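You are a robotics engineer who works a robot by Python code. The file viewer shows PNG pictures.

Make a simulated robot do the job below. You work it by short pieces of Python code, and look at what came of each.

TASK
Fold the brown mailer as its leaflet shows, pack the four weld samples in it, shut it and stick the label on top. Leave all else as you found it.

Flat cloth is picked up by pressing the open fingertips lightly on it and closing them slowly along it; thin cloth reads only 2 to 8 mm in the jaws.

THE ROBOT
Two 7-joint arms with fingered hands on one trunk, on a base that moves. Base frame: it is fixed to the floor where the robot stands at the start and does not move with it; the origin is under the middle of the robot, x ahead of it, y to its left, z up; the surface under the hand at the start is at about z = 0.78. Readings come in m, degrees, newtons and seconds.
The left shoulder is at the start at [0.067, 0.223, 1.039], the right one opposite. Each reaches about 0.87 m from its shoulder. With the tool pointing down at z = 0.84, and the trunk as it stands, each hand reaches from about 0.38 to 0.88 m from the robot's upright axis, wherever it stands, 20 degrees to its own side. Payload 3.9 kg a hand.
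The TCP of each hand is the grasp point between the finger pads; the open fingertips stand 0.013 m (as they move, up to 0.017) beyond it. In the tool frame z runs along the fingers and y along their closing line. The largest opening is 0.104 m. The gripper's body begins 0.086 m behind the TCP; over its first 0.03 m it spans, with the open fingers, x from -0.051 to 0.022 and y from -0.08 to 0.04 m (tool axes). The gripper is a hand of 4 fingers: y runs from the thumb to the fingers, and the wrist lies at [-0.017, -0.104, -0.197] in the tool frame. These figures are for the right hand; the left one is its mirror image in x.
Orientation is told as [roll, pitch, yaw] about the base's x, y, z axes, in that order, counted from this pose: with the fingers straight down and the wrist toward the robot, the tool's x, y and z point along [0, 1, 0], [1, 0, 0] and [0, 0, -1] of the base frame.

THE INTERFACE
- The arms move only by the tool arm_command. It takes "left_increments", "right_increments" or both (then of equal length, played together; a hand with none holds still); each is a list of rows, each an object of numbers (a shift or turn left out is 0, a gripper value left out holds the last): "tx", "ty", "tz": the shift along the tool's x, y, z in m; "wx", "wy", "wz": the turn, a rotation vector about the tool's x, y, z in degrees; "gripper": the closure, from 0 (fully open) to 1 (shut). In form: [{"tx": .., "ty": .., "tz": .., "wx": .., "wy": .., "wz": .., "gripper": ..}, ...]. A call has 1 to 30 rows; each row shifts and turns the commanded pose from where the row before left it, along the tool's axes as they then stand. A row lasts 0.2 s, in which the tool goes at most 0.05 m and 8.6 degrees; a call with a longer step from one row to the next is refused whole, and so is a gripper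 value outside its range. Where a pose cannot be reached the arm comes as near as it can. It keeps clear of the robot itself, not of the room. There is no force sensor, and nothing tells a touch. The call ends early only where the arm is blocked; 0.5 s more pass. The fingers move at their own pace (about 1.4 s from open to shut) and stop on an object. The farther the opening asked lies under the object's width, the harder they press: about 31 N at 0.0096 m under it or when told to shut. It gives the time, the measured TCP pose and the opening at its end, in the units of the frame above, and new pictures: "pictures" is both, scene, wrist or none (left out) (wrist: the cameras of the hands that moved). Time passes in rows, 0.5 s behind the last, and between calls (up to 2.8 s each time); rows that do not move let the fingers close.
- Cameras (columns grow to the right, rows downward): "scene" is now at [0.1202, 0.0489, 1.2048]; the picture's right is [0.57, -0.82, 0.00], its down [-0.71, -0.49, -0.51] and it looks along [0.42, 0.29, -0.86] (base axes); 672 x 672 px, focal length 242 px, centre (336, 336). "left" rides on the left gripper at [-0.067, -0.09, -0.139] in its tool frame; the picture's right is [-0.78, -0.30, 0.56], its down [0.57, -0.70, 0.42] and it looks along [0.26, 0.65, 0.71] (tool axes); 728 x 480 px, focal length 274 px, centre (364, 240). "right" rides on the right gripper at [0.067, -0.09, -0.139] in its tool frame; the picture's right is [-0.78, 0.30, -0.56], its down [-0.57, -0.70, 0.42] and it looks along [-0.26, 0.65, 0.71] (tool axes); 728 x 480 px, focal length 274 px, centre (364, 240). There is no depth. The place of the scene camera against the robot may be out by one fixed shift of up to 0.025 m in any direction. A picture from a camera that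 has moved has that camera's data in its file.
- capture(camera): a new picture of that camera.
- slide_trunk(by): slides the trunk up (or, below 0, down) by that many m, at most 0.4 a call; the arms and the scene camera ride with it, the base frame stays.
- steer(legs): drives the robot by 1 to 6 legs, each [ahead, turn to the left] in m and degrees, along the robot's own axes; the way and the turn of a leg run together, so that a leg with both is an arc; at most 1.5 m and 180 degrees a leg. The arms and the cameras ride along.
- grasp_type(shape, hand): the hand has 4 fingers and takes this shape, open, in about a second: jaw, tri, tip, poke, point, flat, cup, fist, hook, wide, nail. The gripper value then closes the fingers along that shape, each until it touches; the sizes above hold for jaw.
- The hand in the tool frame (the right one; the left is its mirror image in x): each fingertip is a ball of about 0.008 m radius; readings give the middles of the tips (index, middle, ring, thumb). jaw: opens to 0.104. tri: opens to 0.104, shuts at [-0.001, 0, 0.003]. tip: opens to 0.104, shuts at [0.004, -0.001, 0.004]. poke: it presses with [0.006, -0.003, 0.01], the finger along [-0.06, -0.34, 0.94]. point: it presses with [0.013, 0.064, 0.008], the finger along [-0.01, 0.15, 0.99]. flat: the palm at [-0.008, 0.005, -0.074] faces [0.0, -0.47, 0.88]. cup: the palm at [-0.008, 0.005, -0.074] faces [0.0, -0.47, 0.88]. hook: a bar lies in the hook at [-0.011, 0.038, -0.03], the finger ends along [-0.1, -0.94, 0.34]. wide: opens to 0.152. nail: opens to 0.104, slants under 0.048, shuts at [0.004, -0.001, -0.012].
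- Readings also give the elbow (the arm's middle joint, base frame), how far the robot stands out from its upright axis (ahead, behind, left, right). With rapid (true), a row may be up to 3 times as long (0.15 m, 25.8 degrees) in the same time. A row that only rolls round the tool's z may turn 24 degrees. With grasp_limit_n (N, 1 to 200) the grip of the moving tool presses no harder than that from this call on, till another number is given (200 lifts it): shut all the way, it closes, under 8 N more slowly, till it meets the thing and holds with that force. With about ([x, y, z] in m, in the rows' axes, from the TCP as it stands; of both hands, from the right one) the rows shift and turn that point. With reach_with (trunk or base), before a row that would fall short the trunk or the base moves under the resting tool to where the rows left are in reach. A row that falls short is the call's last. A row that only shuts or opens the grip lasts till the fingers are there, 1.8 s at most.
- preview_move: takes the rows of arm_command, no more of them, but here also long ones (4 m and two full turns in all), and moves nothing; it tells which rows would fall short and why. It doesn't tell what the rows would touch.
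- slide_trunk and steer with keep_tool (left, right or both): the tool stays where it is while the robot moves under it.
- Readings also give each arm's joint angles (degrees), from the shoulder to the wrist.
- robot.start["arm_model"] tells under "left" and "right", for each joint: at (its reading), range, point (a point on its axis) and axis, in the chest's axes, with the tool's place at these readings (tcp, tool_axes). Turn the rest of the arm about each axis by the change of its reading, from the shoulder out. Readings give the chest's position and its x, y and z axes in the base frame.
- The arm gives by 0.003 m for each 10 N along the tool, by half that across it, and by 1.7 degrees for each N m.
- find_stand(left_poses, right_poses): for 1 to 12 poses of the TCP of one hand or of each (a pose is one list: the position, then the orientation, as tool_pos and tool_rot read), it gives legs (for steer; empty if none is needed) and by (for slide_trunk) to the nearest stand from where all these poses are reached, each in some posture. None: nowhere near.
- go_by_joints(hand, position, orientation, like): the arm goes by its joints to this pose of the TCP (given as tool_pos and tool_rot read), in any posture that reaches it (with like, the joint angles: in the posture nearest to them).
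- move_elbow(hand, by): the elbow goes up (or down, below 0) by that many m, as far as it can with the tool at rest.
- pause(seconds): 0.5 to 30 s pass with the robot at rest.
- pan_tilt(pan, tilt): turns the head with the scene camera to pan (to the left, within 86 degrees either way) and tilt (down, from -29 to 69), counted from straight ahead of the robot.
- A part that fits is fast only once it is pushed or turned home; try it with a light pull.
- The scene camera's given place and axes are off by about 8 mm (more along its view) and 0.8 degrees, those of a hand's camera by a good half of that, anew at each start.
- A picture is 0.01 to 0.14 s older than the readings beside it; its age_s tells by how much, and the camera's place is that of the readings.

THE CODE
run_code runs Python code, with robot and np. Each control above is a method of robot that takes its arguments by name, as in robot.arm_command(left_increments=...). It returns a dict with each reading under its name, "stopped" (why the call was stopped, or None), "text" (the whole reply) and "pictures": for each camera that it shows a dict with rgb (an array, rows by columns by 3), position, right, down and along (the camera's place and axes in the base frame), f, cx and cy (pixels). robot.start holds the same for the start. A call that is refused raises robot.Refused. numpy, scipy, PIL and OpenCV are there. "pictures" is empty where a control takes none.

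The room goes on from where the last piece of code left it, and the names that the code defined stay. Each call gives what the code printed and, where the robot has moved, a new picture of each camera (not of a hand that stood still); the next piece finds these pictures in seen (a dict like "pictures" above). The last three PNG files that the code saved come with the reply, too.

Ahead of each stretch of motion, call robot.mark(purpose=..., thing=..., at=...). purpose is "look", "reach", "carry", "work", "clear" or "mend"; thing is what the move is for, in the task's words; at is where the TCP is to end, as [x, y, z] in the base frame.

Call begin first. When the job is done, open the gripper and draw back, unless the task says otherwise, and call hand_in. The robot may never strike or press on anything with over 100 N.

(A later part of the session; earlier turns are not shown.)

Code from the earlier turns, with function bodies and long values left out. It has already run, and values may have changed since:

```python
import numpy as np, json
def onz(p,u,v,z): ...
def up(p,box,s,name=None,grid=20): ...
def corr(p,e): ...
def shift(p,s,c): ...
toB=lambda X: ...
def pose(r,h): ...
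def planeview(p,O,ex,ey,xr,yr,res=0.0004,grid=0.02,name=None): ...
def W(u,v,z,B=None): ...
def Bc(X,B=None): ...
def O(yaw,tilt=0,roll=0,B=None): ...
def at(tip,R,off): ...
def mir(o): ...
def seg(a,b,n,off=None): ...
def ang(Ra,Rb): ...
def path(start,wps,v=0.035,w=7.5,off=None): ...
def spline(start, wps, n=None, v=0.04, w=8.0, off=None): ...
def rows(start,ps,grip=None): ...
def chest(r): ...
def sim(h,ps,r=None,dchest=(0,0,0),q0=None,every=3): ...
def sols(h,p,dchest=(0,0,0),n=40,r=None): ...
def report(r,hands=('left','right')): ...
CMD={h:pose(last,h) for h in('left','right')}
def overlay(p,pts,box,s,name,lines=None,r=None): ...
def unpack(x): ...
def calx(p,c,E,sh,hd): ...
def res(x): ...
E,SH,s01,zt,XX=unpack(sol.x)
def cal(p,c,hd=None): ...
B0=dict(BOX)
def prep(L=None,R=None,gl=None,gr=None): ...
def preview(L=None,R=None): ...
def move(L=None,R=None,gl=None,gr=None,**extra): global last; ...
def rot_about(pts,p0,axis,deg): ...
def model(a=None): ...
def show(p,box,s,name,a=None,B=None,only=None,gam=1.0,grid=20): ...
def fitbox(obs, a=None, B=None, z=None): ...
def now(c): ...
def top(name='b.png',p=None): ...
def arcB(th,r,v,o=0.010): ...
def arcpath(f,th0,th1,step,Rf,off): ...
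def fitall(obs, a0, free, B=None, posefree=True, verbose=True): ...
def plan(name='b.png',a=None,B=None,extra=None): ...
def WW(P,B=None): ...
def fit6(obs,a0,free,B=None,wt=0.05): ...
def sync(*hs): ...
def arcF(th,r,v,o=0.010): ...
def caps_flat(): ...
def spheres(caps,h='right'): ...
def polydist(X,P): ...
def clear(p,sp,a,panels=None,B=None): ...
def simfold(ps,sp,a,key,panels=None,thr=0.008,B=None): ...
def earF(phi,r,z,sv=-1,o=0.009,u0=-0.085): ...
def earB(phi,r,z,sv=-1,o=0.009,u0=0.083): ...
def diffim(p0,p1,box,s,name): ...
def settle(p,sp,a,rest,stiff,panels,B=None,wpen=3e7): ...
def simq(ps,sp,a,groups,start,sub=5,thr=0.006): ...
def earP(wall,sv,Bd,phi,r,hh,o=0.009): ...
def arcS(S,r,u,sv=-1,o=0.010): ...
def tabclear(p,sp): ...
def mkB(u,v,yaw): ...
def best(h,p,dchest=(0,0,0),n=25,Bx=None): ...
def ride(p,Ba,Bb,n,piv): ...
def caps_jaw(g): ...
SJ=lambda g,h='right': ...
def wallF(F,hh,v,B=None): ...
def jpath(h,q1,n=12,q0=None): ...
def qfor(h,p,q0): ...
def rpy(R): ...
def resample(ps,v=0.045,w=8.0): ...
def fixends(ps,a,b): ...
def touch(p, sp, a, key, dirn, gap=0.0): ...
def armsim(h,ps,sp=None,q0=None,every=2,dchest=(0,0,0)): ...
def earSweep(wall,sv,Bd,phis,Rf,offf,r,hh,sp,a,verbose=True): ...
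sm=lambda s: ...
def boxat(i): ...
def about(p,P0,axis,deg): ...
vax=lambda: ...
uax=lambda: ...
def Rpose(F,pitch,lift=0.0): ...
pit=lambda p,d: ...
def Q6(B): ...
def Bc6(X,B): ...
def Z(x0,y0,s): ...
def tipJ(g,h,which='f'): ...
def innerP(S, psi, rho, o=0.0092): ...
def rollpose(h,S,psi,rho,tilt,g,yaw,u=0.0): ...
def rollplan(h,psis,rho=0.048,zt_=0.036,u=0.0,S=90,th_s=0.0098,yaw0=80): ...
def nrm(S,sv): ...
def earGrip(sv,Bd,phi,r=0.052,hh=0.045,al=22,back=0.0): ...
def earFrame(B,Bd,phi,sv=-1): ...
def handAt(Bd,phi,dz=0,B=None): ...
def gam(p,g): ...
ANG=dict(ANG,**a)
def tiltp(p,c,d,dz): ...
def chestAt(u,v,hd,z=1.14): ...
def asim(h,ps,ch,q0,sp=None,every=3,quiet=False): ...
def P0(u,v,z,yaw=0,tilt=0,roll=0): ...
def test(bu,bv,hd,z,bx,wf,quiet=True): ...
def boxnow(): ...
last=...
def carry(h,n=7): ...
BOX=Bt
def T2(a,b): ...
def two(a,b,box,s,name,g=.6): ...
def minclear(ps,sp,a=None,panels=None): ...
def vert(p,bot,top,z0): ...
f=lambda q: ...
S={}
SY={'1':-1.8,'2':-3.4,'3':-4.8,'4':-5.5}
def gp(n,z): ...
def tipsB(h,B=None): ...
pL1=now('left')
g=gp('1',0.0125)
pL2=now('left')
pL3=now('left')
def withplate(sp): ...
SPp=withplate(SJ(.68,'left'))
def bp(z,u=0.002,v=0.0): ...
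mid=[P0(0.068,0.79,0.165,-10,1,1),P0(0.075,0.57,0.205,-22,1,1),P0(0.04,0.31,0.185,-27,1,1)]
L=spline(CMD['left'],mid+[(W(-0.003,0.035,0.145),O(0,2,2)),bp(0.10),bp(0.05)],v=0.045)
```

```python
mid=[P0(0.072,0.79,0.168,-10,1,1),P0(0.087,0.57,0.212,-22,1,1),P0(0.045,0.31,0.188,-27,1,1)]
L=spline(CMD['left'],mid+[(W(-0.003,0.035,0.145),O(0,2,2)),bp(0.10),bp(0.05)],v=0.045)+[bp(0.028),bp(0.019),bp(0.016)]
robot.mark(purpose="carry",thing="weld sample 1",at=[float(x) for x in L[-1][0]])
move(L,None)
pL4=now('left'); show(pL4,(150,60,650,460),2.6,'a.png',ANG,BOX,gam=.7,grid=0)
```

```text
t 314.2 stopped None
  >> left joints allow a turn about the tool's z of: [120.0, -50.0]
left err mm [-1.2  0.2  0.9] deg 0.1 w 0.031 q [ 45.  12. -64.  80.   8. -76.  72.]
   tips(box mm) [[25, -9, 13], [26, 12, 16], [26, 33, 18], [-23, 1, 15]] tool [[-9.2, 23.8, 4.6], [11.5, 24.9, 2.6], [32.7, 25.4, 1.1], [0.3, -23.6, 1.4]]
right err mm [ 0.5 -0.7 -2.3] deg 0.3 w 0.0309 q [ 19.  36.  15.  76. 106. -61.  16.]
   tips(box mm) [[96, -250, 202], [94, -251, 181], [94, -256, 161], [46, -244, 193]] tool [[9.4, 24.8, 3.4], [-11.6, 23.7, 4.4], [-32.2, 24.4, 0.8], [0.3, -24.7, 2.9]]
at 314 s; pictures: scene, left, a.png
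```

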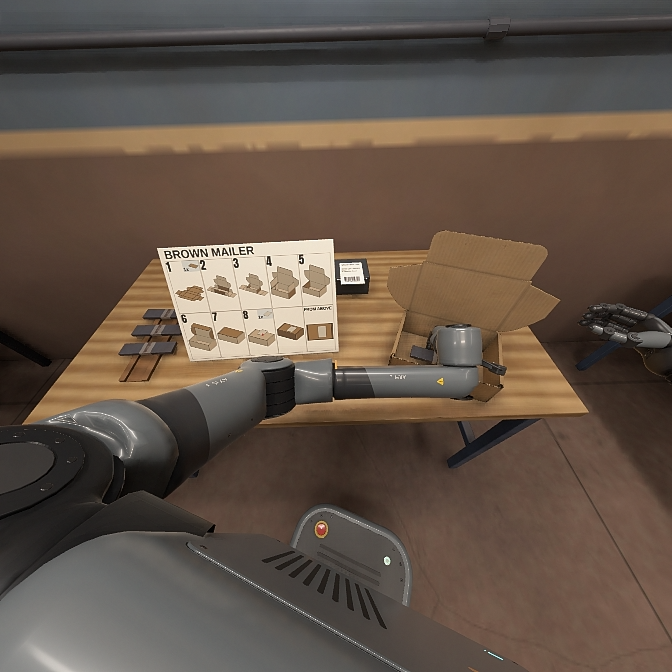

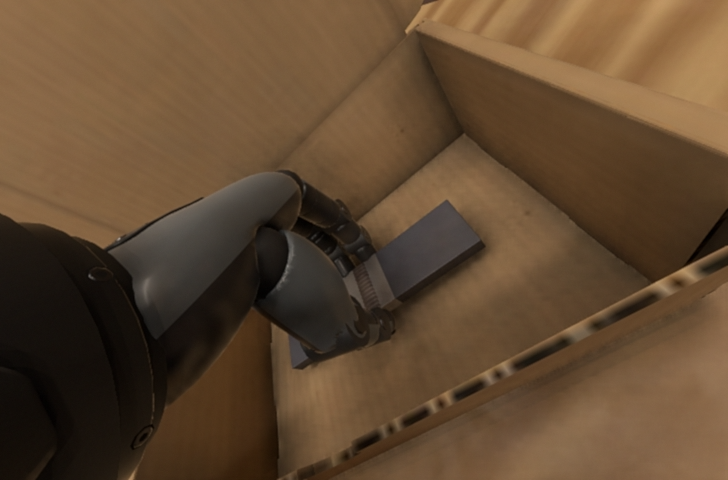

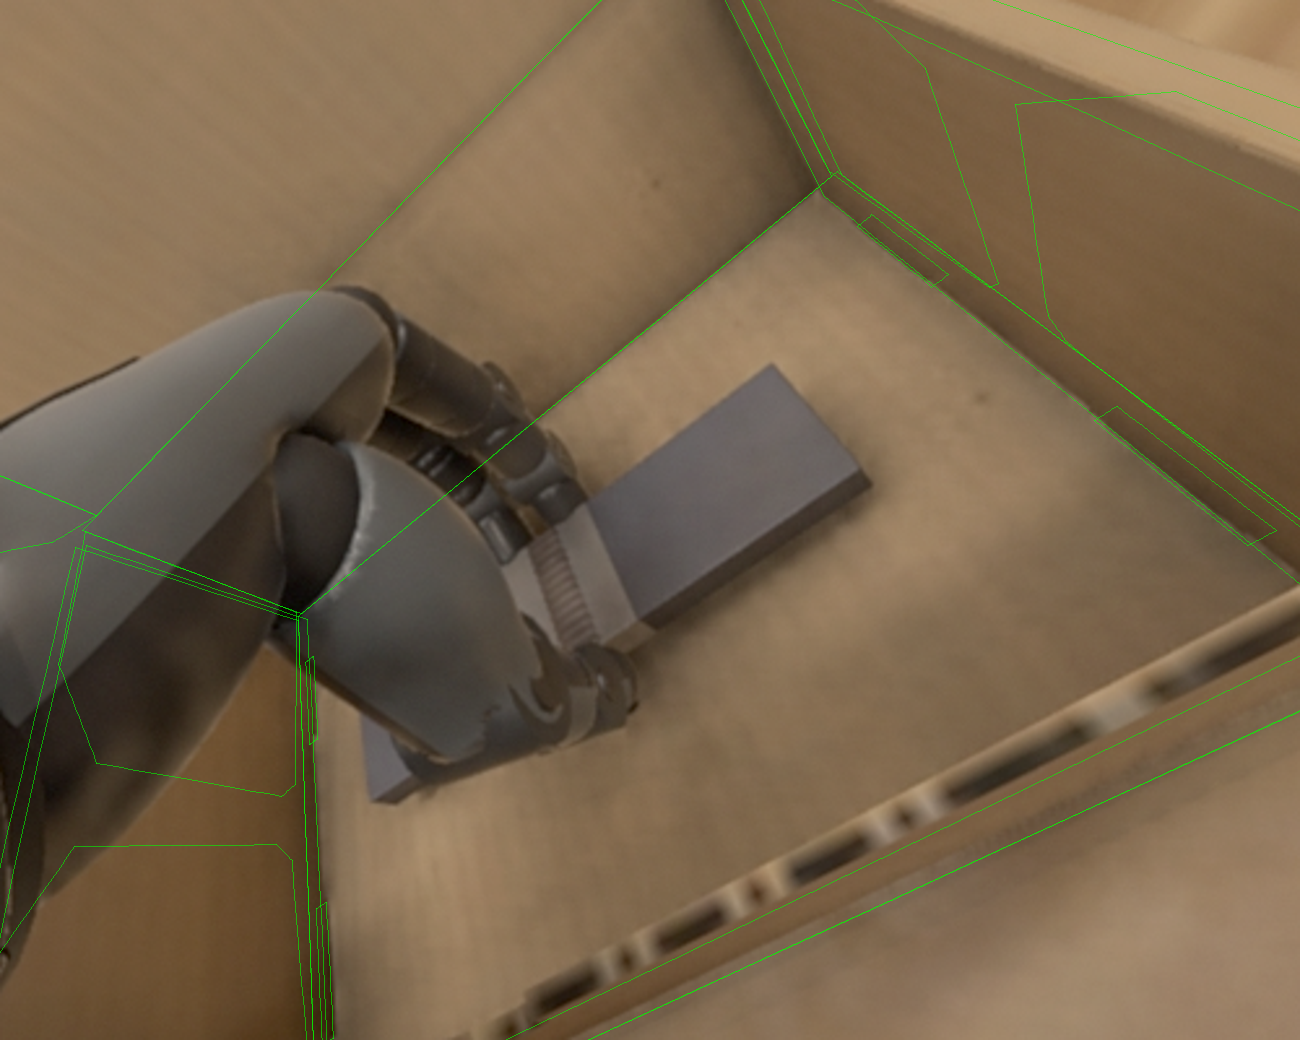

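```python
up(gam(pL4,.55),(450,115,690,300),5.5,'a.png',grid=0)
robot.mark(purpose="clear",thing="weld sample 1",at=[float(x) for x in bp(0.05)[0]])
move([bp(0.0165),bp(0.0175),bp(0.024),bp(0.05)],None,gl=.52)
pL5=now('left'); up(gam(pL5,.6),(200,120,560,400),3,'b.png',grid=20)
def toSample(n):
    u,v=S[n]
    wps=[bp(0.10),(W(-0.003,0.035,0.145),O(0,2,2)),mid[2],mid[1],P0(0.085,0.79,0.175,-10,1,1),P0(0.35*0.085+0.65*u,v-0.005,0.125,SY[n],2,2),gp(n,0.07)]
    return spline(CMD['left'],wps,v=0.047)+[gp(n,0.04),gp(n,0.023),gp(n,0.0155)]
L=toSample('2'); armsim('left',L,SJ(.52,'left'),every=4)
```

```text
t 317.1 stopped None
  >> left joints allow a turn about the tool's z of: [120.0, -60.0]
left err mm [-0.7 -1.  -0.5] deg 0.1 w 0.0491 q [ 46.  12. -61.  84.   9. -80.  70.]
   tips(box mm) [[33, -11, 47], [34, 10, 48], [34, 31, 50], [-32, 0, 45]] tool [[-10.2, 31.9, 3.5], [11.2, 32.8, 3.1], [32.4, 32.5, 1.5], [0.5, -33.8, 3.5]]
right err mm [ 0.1 -0.7 -2. ] deg 0.3 w 0.0309 q [ 19.  36.  15.  76. 106. -61.  16.]
   tips(box mm) [[95, -250, 202], [94, -251, 181], [94, -256, 161], [46, -244, 193]] tool [[9.4, 24.8, 3.4], [-11.6, 23.7, 4.4], [-32.2, 24.4, 0.8], [0.3, -24.7, 2.9]]
left 0 [49, 13, -58, 88, 12, -86, 68] err 0.0 margin 29 wrist [-0.09  0.13  0.29] leaf 213
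left 4 [37, 33, -42, 119, 19, -97, 57] err 0.0 margin 18 wrist [-0.06  0.28  0.37] leaf 113
left 8 [12, 49, -12, 137, 33, -93, 43] err 0.0 margin 7 wrist [-0.03  0.46  0.4 ] leaf 47
left 12 [-10, 47, 24, 135, 47, -90, 19] err 0.0 margin 9 wrist [-0.01  0.64  0.41] leaf 34
left 16 [-21, 40, 46, 123, 53, -85, 1] err 0.0 margin 21 wrist [-0.02  0.81  0.38] leaf 39
left 20 [-16, 41, 42, 94, 48, -67, -12] err 0.0 margin 48 wrist [0.02 0.9  0.26] leaf 99
left 23 [-15, 38, 39, 88, 47, -61, -15] err 0.0 margin 51 wrist [0.02 0.9  0.21] leaf 100
at 317 s; pictures: scene, left, a.png, b.png
```

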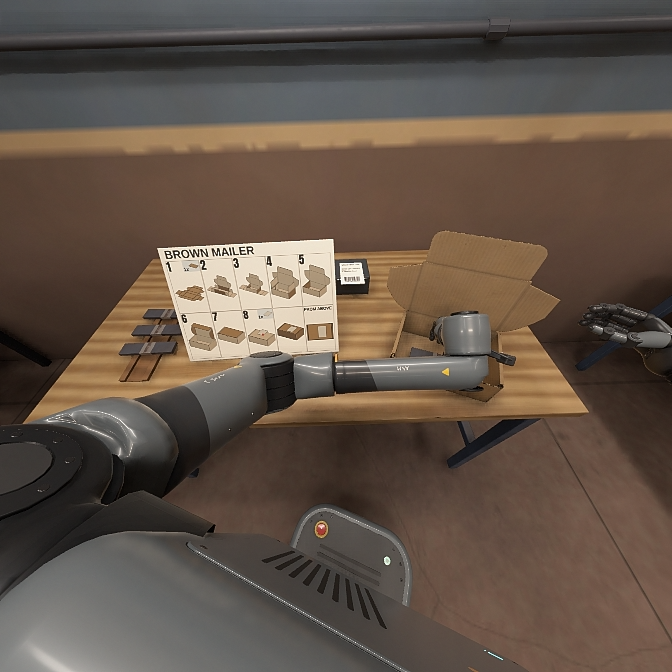

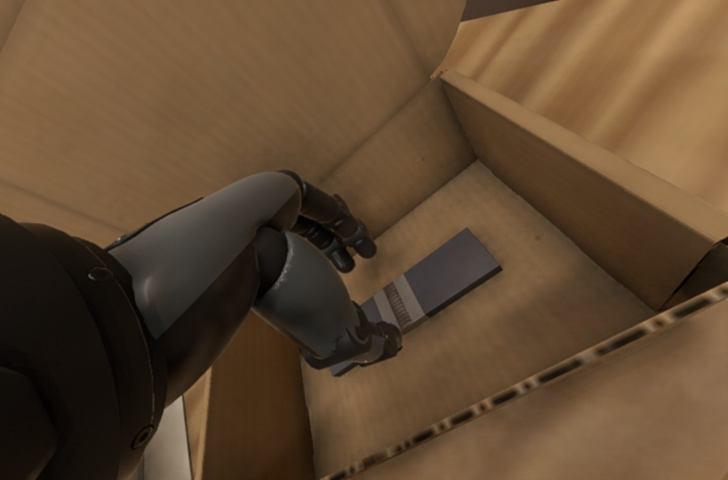

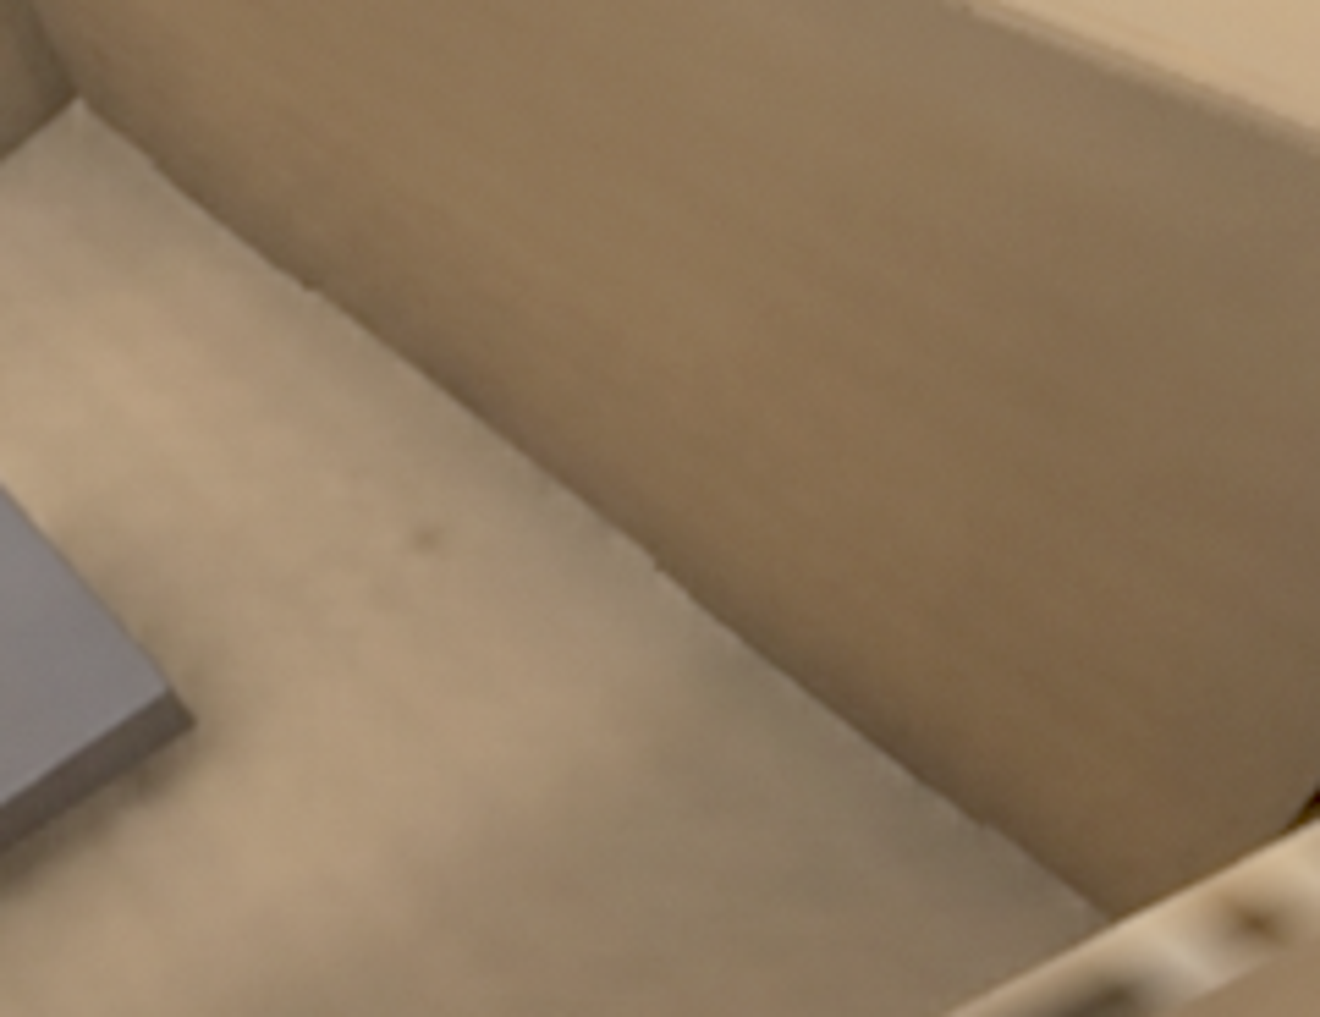

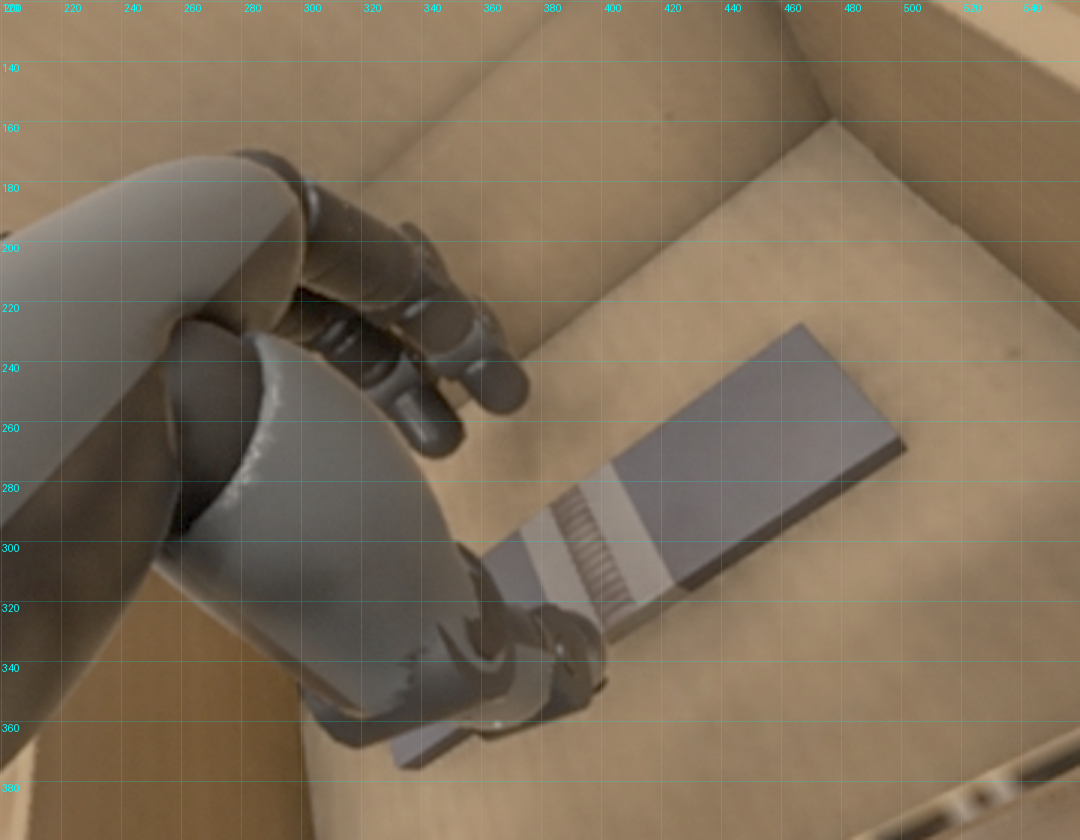

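```python
print('s1 in box',[np.round(Bc(onz(pL5,*q,zt+0.009)),4) for q in [(466.5,227.3),(499.5,265),(331,374)]])
robot.mark(purpose="reach",thing="weld sample 2",at=[float(x) for x in L[-1][0]])
move(L,None,gl=.52)
print(tipsB('left',B0))
pL6=now('left'); two(pL1,pL6,(280,170,520,390),3.3,'a.png')
```

```text
s1 in box [array([ 0.0227, -0.0744,  0.009 ]), array([-0.015 , -0.0757,  0.009 ]), array([-0.0173,  0.0751,  0.009 ])]
t 322.3 stopped None
  >> left joints allow a turn about the tool's z of: [70.0, -160.0]
left err mm [-2.5  0.2  1.5] deg 0.6 w 0.0495 q [-17.  40.  37.  88.  50. -58. -14.]
   tips(box mm) [[-225, 787, 15], [-233, 807, 16], [-242, 826, 18], [-290, 771, 12]] tool [[-10.2, 31.9, 3.5], [11.2, 32.8, 3.1], [32.4, 32.5, 1.5], [0.5, -33.8, 3.5]]
right err mm [-1.3 -0.2 -0.8] deg 0.3 w 0.0309 q [ 19.  36.  15.  76. 106. -61.  16.]
   tips(box mm) [[94, -249, 203], [93, -250, 182], [93, -255, 162], [45, -244, 194]] tool [[9.4, 24.8, 3.4], [-11.6, 23.7, 4.4], [-32.2, 24.4, 0.8], [0.3, -24.7, 2.9]]
[[159.4, 873.2, 14.6], [161.7, 894.4, 15.7], [162.6, 915.6, 18.1], [94.6, 888.1, 12.1]]
at 322 s; pictures: scene, left, a.png
```

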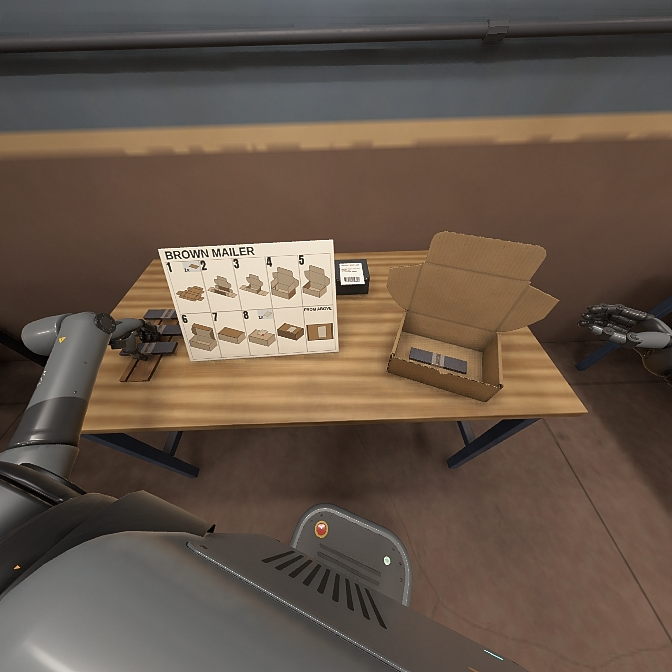

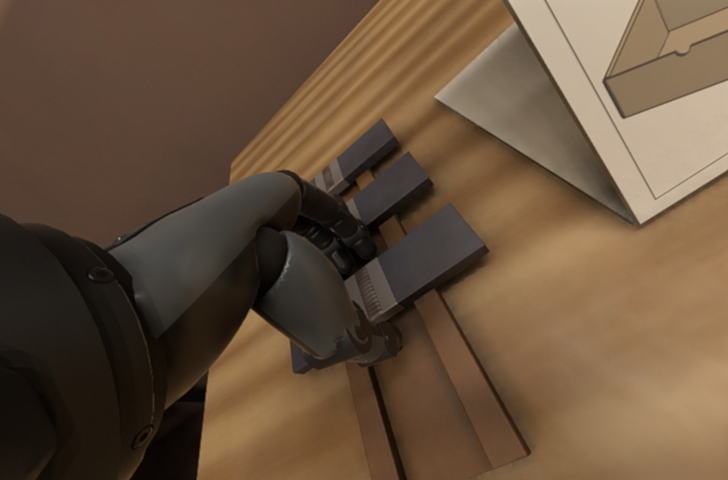

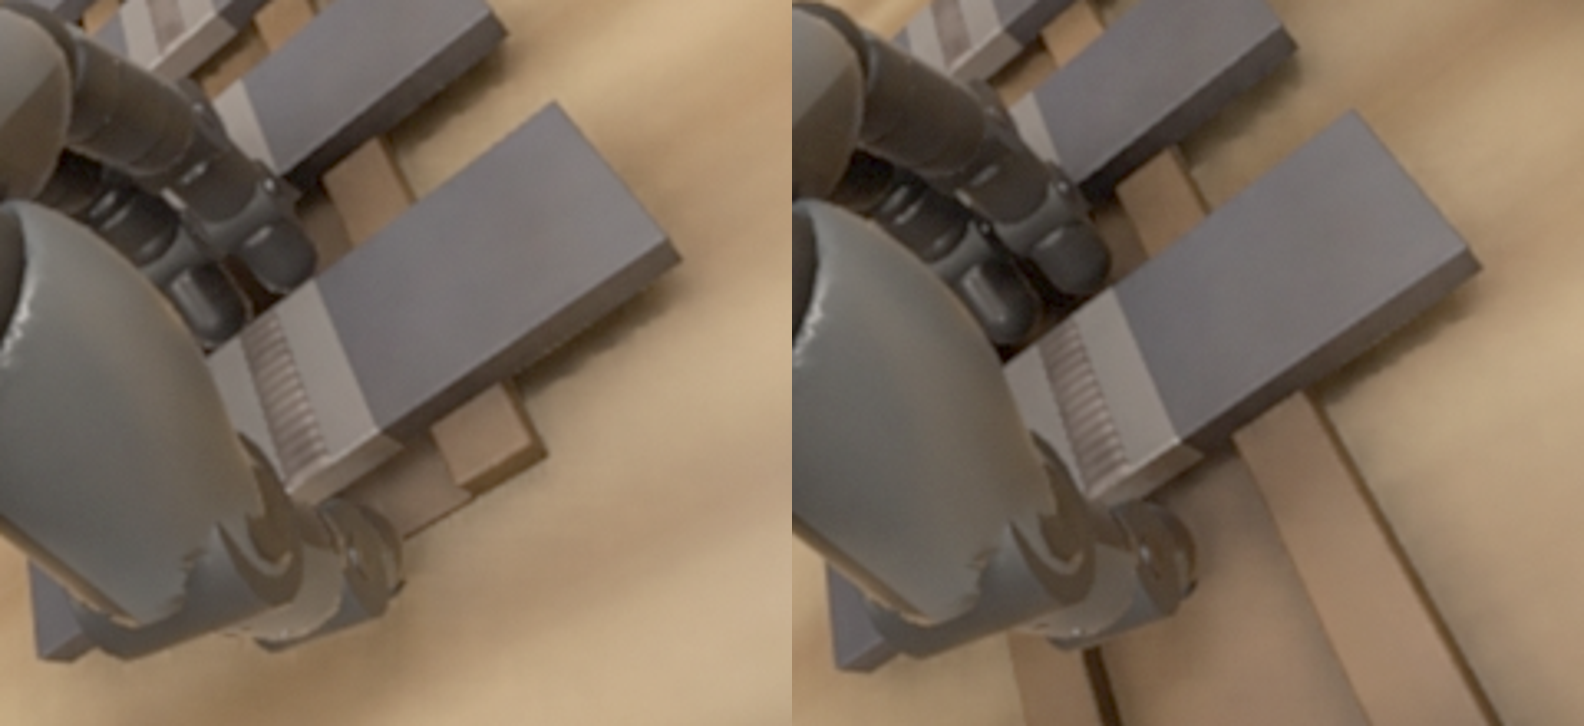

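```python
def toBox(n,z):
    u,v=S[n]
    wps=[P0(0.35*0.085+0.65*u,v-0.005,0.125,SY[n],2,2),P0(0.082,0.79,0.175,-10,1,1),mid[1],mid[2],(W(-0.003,0.035,0.145),O(0,2,2)),bp(0.10),bp(z+0.035)]
    return spline(CMD['left'],wps,v=0.045)+[bp(z+0.012),bp(z+0.003),bp(z)]
def pick(n,du):
    S[n]=S[n]+[du,0]; g=gp(n,0.0135)
    robot.mark(purpose="reach",thing="weld sample "+n,at=[float(x) for x in g[0]])
    move([g,g],None,gl=[.56,1.0],grasp_limit_n=25); print(tipsB('left',B0))
    robot.mark(purpose="carry",thing="weld sample "+n,at=[float(x) for x in bp(0.03)[0]])
    move([gp(n,z) for z in (0.018,0.027,0.043,0.07)],None)
    return now('left')
pk=pick('2',-0.0015); two(pL3,pk,(280,170,520,390),3.3,'a.png')
L=toBox('2',0.0225); armsim('left',L,SPp,every=4)
```

```text
t 323.2 stopped None
  >> left joints allow a turn about the tool's z of: [70.0, -160.0]
left err mm [-2.1  0.8  2.4] deg 0.6 w 0.0353 q [-18.  40.  37.  89.  49. -58. -14.]
   tips(box mm) [[-232, 785, 14], [-240, 804, 14], [-247, 823, 18], [-280, 775, 13]] tool [[-8.9, 26.2, 2.5], [11.6, 26.0, 3.2], [31.6, 27.6, 0.4], [0.7, -21.8, 1.8]]
right err mm [-0.9  0.2 -1. ] deg 0.3 w 0.0309 q [ 19.  36.  15.  76. 106. -61.  16.]
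   tips(box mm) [[94, -249, 203], [93, -250, 182], [93, -255, 162], [45, -243, 194]] tool [[9.4, 24.8, 3.4], [-11.6, 23.7, 4.4], [-32.2, 24.4, 0.8], [0.3, -24.7, 2.9]]
[[153.0, 875.2, 14.2], [154.1, 895.7, 14.3], [156.8, 915.4, 17.9], [105.7, 887.8, 13.2]]
t 325.0 stopped None
  >> left joints allow a turn about the tool's z of: [80.0, -170.0]
left err mm [-1.1  1.5 -1.3] deg 0.3 w 0.0333 q [-19.  43.  40.  94.  51. -65. -10.]
   tips(box mm) [[-232, 786, 66], [-239, 805, 67], [-247, 824, 70], [-280, 775, 66]] tool [[-9.0, 24.8, 3.5], [11.6, 26.0, 3.2], [32.0, 26.1, 0.1], [0.5, -22.9, 1.6]]
right err mm [-0.2  0.9 -1.5] deg 0.2 w 0.0309 q [ 19.  36.  15.  76. 106. -61.  16.]
   tips(box mm) [[95, -248, 203], [94, -249, 182], [94, -254, 161], [46, -243, 194]] tool [[9.4, 24.8, 3.4], [-11.6, 23.7, 4.4], [-32.2, 24.4, 0.8], [0.3, -24.7, 2.9]]
left 0 [-21, 44, 44, 100, 52, -70, -7] err 0.0 margin 44 wrist [0.01 0.9  0.31] leaf 46
left 4 [-25, 43, 43, 127, 55, -83, 6] err 0.0 margin 17 wrist [-0.03  0.78  0.38] leaf 47
left 8 [-11, 52, 21, 136, 48, -87, 24] err 0.0 margin 8 wrist [-0.01  0.62  0.41] leaf 40
left 12 [14, 50, -15, 136, 32, -93, 45] err 0.0 margin 8 wrist [-0.03  0.45  0.39] leaf 51
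left 16 [37, 32, -42, 118, 18, -97, 57] err 0.0 margin 18 wrist [-0.06  0.28  0.37] leaf 84
left 20 [48, 12, -57, 88, 11, -86, 66] err 0.0 margin 29 wrist [-0.09  0.13  0.3 ] leaf 207
left 24 [44, 11, -62, 80, 7, -77, 70] err 0.0 margin 34 wrist [-0.09  0.13  0.22] leaf 198
at 325 s; pictures: scene, left, a.png
```

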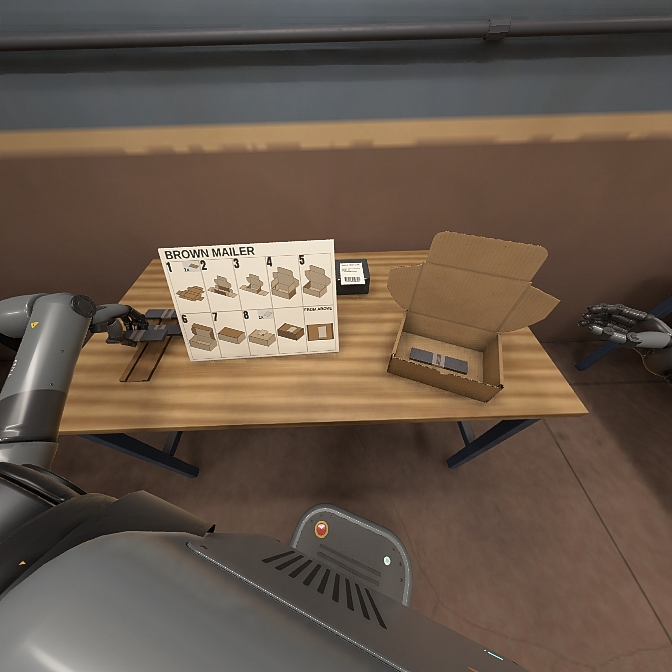

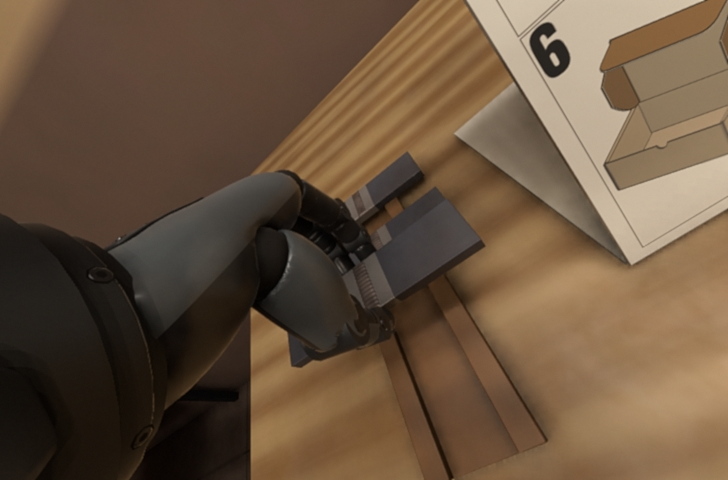

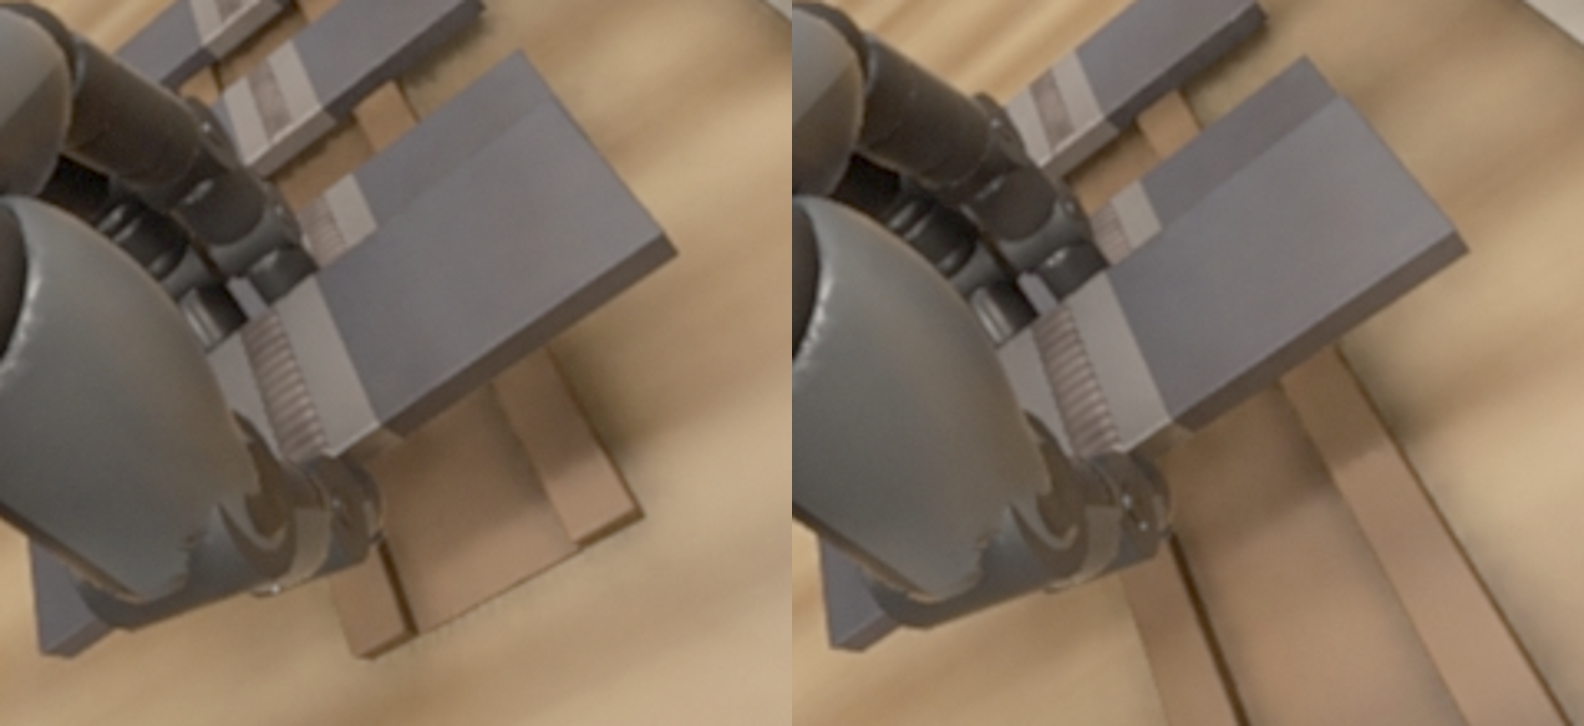

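```python
def place(n,z):
    L=toBox(n,z); robot.mark(purpose="carry",thing="weld sample "+n,at=[float(x) for x in L[-1][0]])
    r=move(L,None); a=now('left')
    if r['stopped'] or r['left_gripper_width']<0.027: print('NOT released'); return a,a
    robot.mark(purpose="clear",thing="weld sample "+n,at=[float(x) for x in bp(z+0.035)[0]])
    move([bp(z+.0003),bp(z+.001),bp(z+.008),bp(z+0.035)],None,gl=.52)
    return a,now('left')
a,b=place('2',0.022); two(a,b,(280,170,520,390),3.3,'a.png')
```

```text
t 330.3 stopped None
  >> left joints allow a turn about the tool's z of: [120.0, -60.0]
left err mm [-2.1 -0.5 -1.6] deg 0.2 w 0.0327 q [ 46.  12. -64.  81.   9. -77.  72.]
   tips(box mm) [[25, -9, 17], [26, 11, 18], [26, 31, 22], [-23, 0, 18]] tool [[-9.0, 24.8, 3.5], [11.6, 26.0, 3.2], [32.0, 26.1, 0.1], [0.5, -22.9, 1.6]]
right err mm [ 0.3 -0.6 -1.7] deg 0.3 w 0.0309 q [ 19.  36.  15.  76. 106. -60.  16.]
   tips(box mm) [[95, -250, 202], [94, -250, 181], [94, -256, 161], [46, -244, 193]] tool [[9.4, 24.8, 3.4], [-11.6, 23.7, 4.4], [-32.2, 24.4, 0.8], [0.3, -24.7, 2.9]]
t 333.0 stopped None
  >> left joints allow a turn about the tool's z of: [120.0, -60.0]
left err mm [-2.1  1.  -0.7] deg 0.1 w 0.0503 q [ 48.  13. -62.  86.  11. -81.  71.]
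   tips(box mm) [[33, -9, 53], [33, 12, 54], [33, 33, 59], [-34, 2, 51]] tool [[-10.1, 33.0, 4.0], [11.1, 32.9, 4.0], [32.1, 33.0, -0.6], [0.4, -33.7, 3.9]]
right err mm [-0.2 -0.7 -1.4] deg 0.3 w 0.0309 q [ 19.  36.  15.  76. 106. -60.  16.]
   tips(box mm) [[95, -250, 203], [94, -251, 182], [94, -256, 161], [46, -244, 194]] tool [[9.4, 24.8, 3.4], [-11.6, 23.7, 4.4], [-32.2, 24.4, 0.8], [0.3, -24.7, 2.9]]
at 333 s; pictures: scene, left, a.png
```

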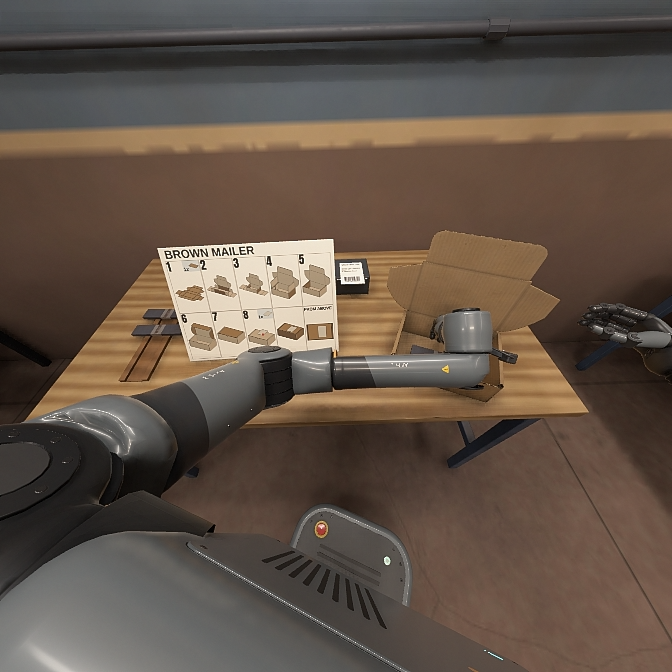

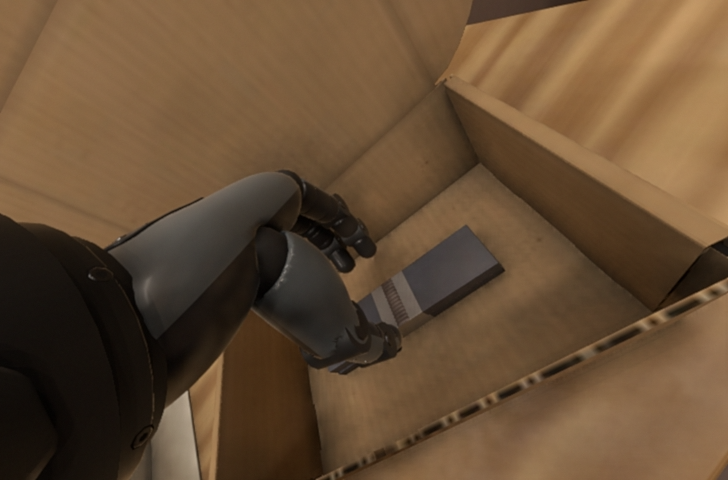

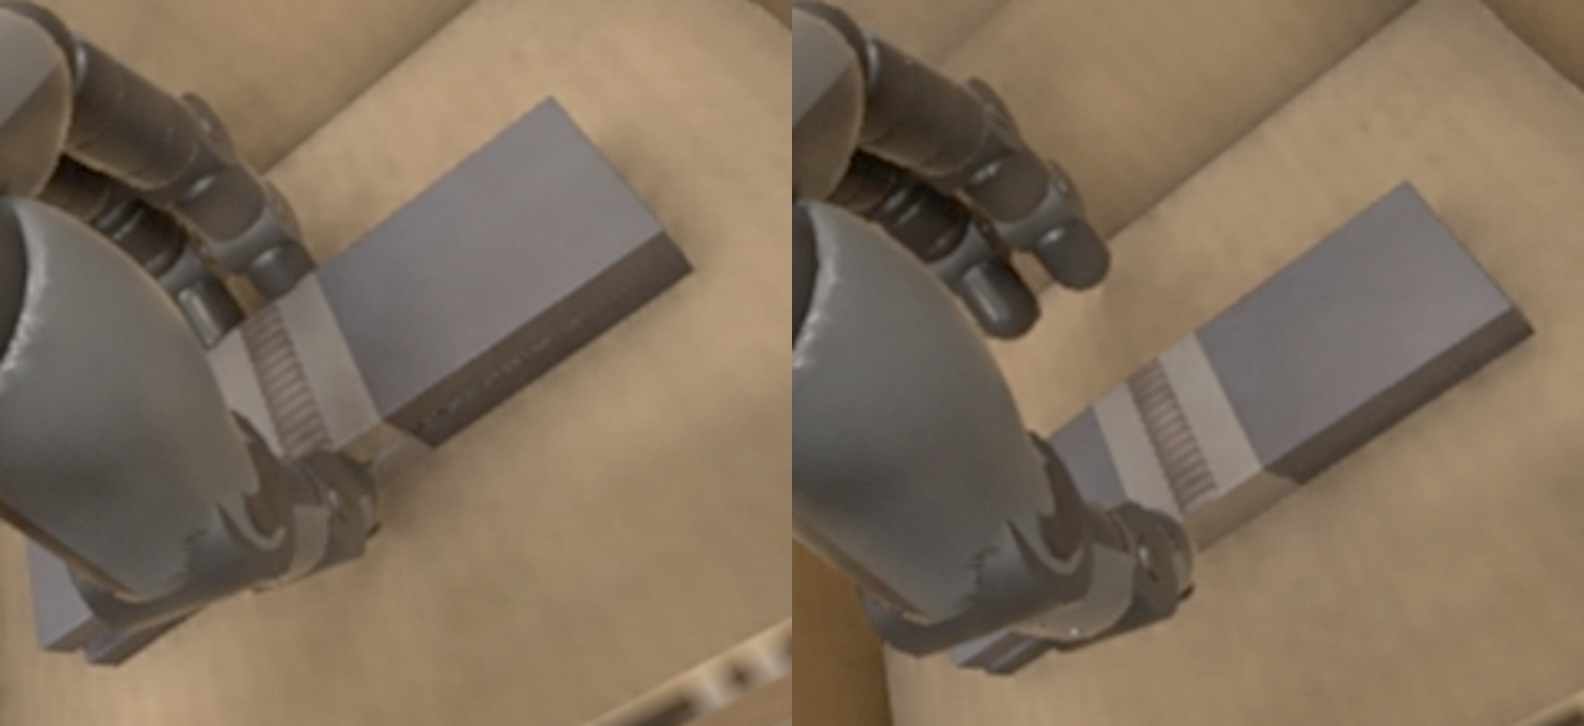

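```python
S['3']=S['3']+[-0.002,0]; S['4']=S['4']+[-0.0025,0]
def toSample(n):
    u,v=S[n]
    wps=[bp(0.10),(W(-0.003,0.035,0.145),O(0,2,2)),mid[2],mid[1],P0(0.085,0.80,0.18,-10,1,1),P0(0.45*0.085+0.55*u,0.885,0.125,SY[n],2,2),gp(n,0.07)]
    return spline(CMD['left'],wps,v=0.047)+[gp(n,0.04),gp(n,0.023),gp(n,0.0155)]
L=toSample('3'); q,w=asim('left',L,chest(last),last['left_joint angles'],SJ(.52,'left'),quiet=True); print(w)
if w[0]<0.002 and w[2]>0.02:
    robot.mark(purpose="reach",thing="weld sample 3",at=[float(x) for x in L[-1][0]])
    move(L,None,gl=.52); print(tipsB('left',B0))
    pL7=now('left'); two(pL1,pL7,(280,170,520,390),3.3,'a.png')
```

```text
[0.    6.023 0.034]
t 338.5 stopped None
  >> left joints allow a turn about the tool's z of: [40.0, -120.0]
left err mm [-0.5  0.2  3. ] deg 0.2 w 0.0502 q [ -5.  49.  28.  72.  52. -55. -15.]
   tips(box mm) [[-159, 814, 16], [-168, 833, 17], [-174, 853, 21], [-224, 799, 13]] tool [[-9.6, 32.1, 3.6], [11.2, 31.4, 3.2], [32.1, 33.0, -0.6], [0.4, -33.7, 3.9]]
right err mm [-0.8 -0.2 -1.7] deg 0.3 w 0.0309 q [ 19.  36.  15.  76. 106. -61.  16.]
   tips(box mm) [[94, -250, 202], [93, -250, 181], [93, -255, 161], [45, -244, 193]] tool [[9.4, 24.8, 3.4], [-11.6, 23.7, 4.4], [-32.2, 24.4, 0.8], [0.3, -24.7, 2.9]]
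[[231.0, 867.6, 15.8], [232.0, 888.4, 16.9], [235.2, 909.0, 21.5], [166.3, 883.1, 13.3]]
at 338 s; pictures: scene, left, a.png
```

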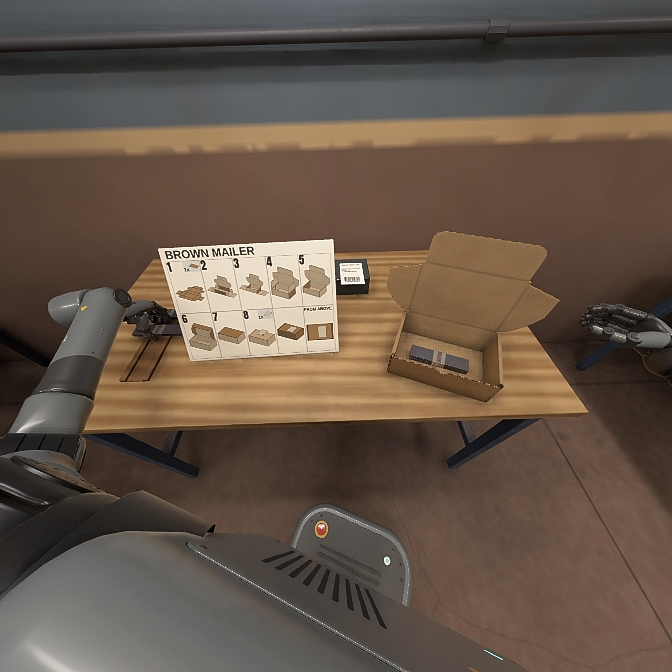

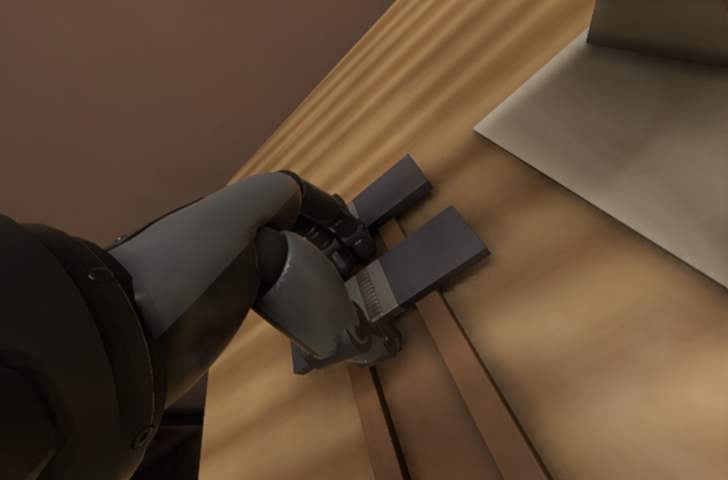

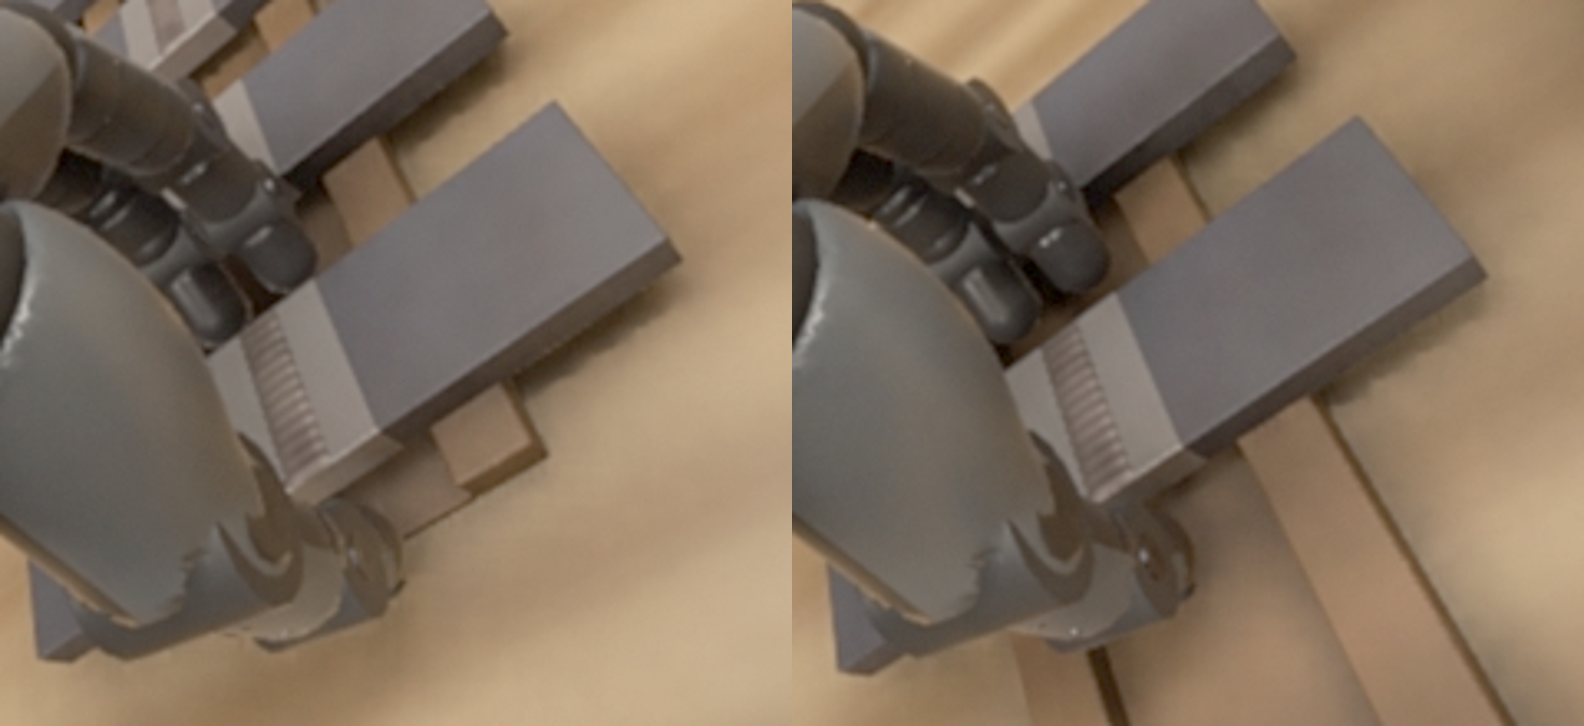

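```python
pk=pick('3',-0.003); two(pL3,pk,(280,170,520,390),3.3,'a.png')
def toBox(n,z):
    u,v=S[n]
    wps=[P0(0.45*0.085+0.55*u,0.888,0.12,SY[n],2,2),P0(0.082,0.80,0.18,-10,1,1),mid[1],mid[2],(W(-0.003,0.035,0.145),O(0,2,2)),bp(0.10),bp(z+0.035)]
    return spline(CMD['left'],wps,v=0.045)+[bp(z+0.012),bp(z+0.003),bp(z)]
L=toBox('3',0.031); q,w=asim('left',L,chest(last),last['left_joint angles'],SPp,quiet=True); print(w)
```

```text
t 339.5 stopped None
  >> left joints allow a turn about the tool's z of: [40.0, -120.0]
left err mm [-1.1  2.1  2. ] deg 0.4 w 0.034 q [ -6.  49.  28.  72.  52. -55. -15.]
   tips(box mm) [[-168, 813, 12], [-175, 831, 15], [-183, 851, 18], [-217, 803, 13]] tool [[-9.1, 26.4, 3.9], [10.5, 26.2, 2.2], [32.2, 27.3, -0.2], [0.5, -23.0, 1.8]]
right err mm [-0.6 -0.2 -1.9] deg 0.3 w 0.0309 q [ 19.  36.  15.  76. 106. -61.  16.]
   tips(box mm) [[95, -250, 202], [93, -250, 181], [93, -255, 161], [45, -244, 193]] tool [[9.4, 24.8, 3.4], [-11.6, 23.7, 4.4], [-32.2, 24.4, 0.8], [0.3, -24.7, 2.9]]
[[222.7, 870.6, 12.3], [224.1, 890.1, 14.8], [226.8, 911.5, 18.0], [174.2, 884.2, 12.8]]
t 340.8 stopped None
  >> left joints allow a turn about the tool's z of: [50.0, -130.0]
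left err mm [-2.3  2.1 -1.1] deg 0.1 w 0.0319 q [ -8.  52.  31.  78.  54. -61. -12.]
   tips(box mm) [[-170, 813, 66], [-177, 831, 68], [-184, 851, 71], [-219, 803, 66]] tool [[-8.8, 24.9, 3.8], [10.5, 26.2, 2.2], [31.8, 26.4, 0.3], [0.4, -23.7, 2.5]]
right err mm [ 0.9  1.  -1.1] deg 0.2 w 0.0309 q [ 19.  36.  15.  76. 106. -61.  16.]
   tips(box mm) [[96, -248, 203], [95, -249, 182], [95, -254, 162], [47, -243, 194]] tool [[9.4, 24.8, 3.4], [-11.6, 23.7, 4.4], [-32.2, 24.4, 0.8], [0.3, -24.7, 2.9]]
[0.    5.547 0.036]
at 341 s; pictures: scene, left, a.png
```

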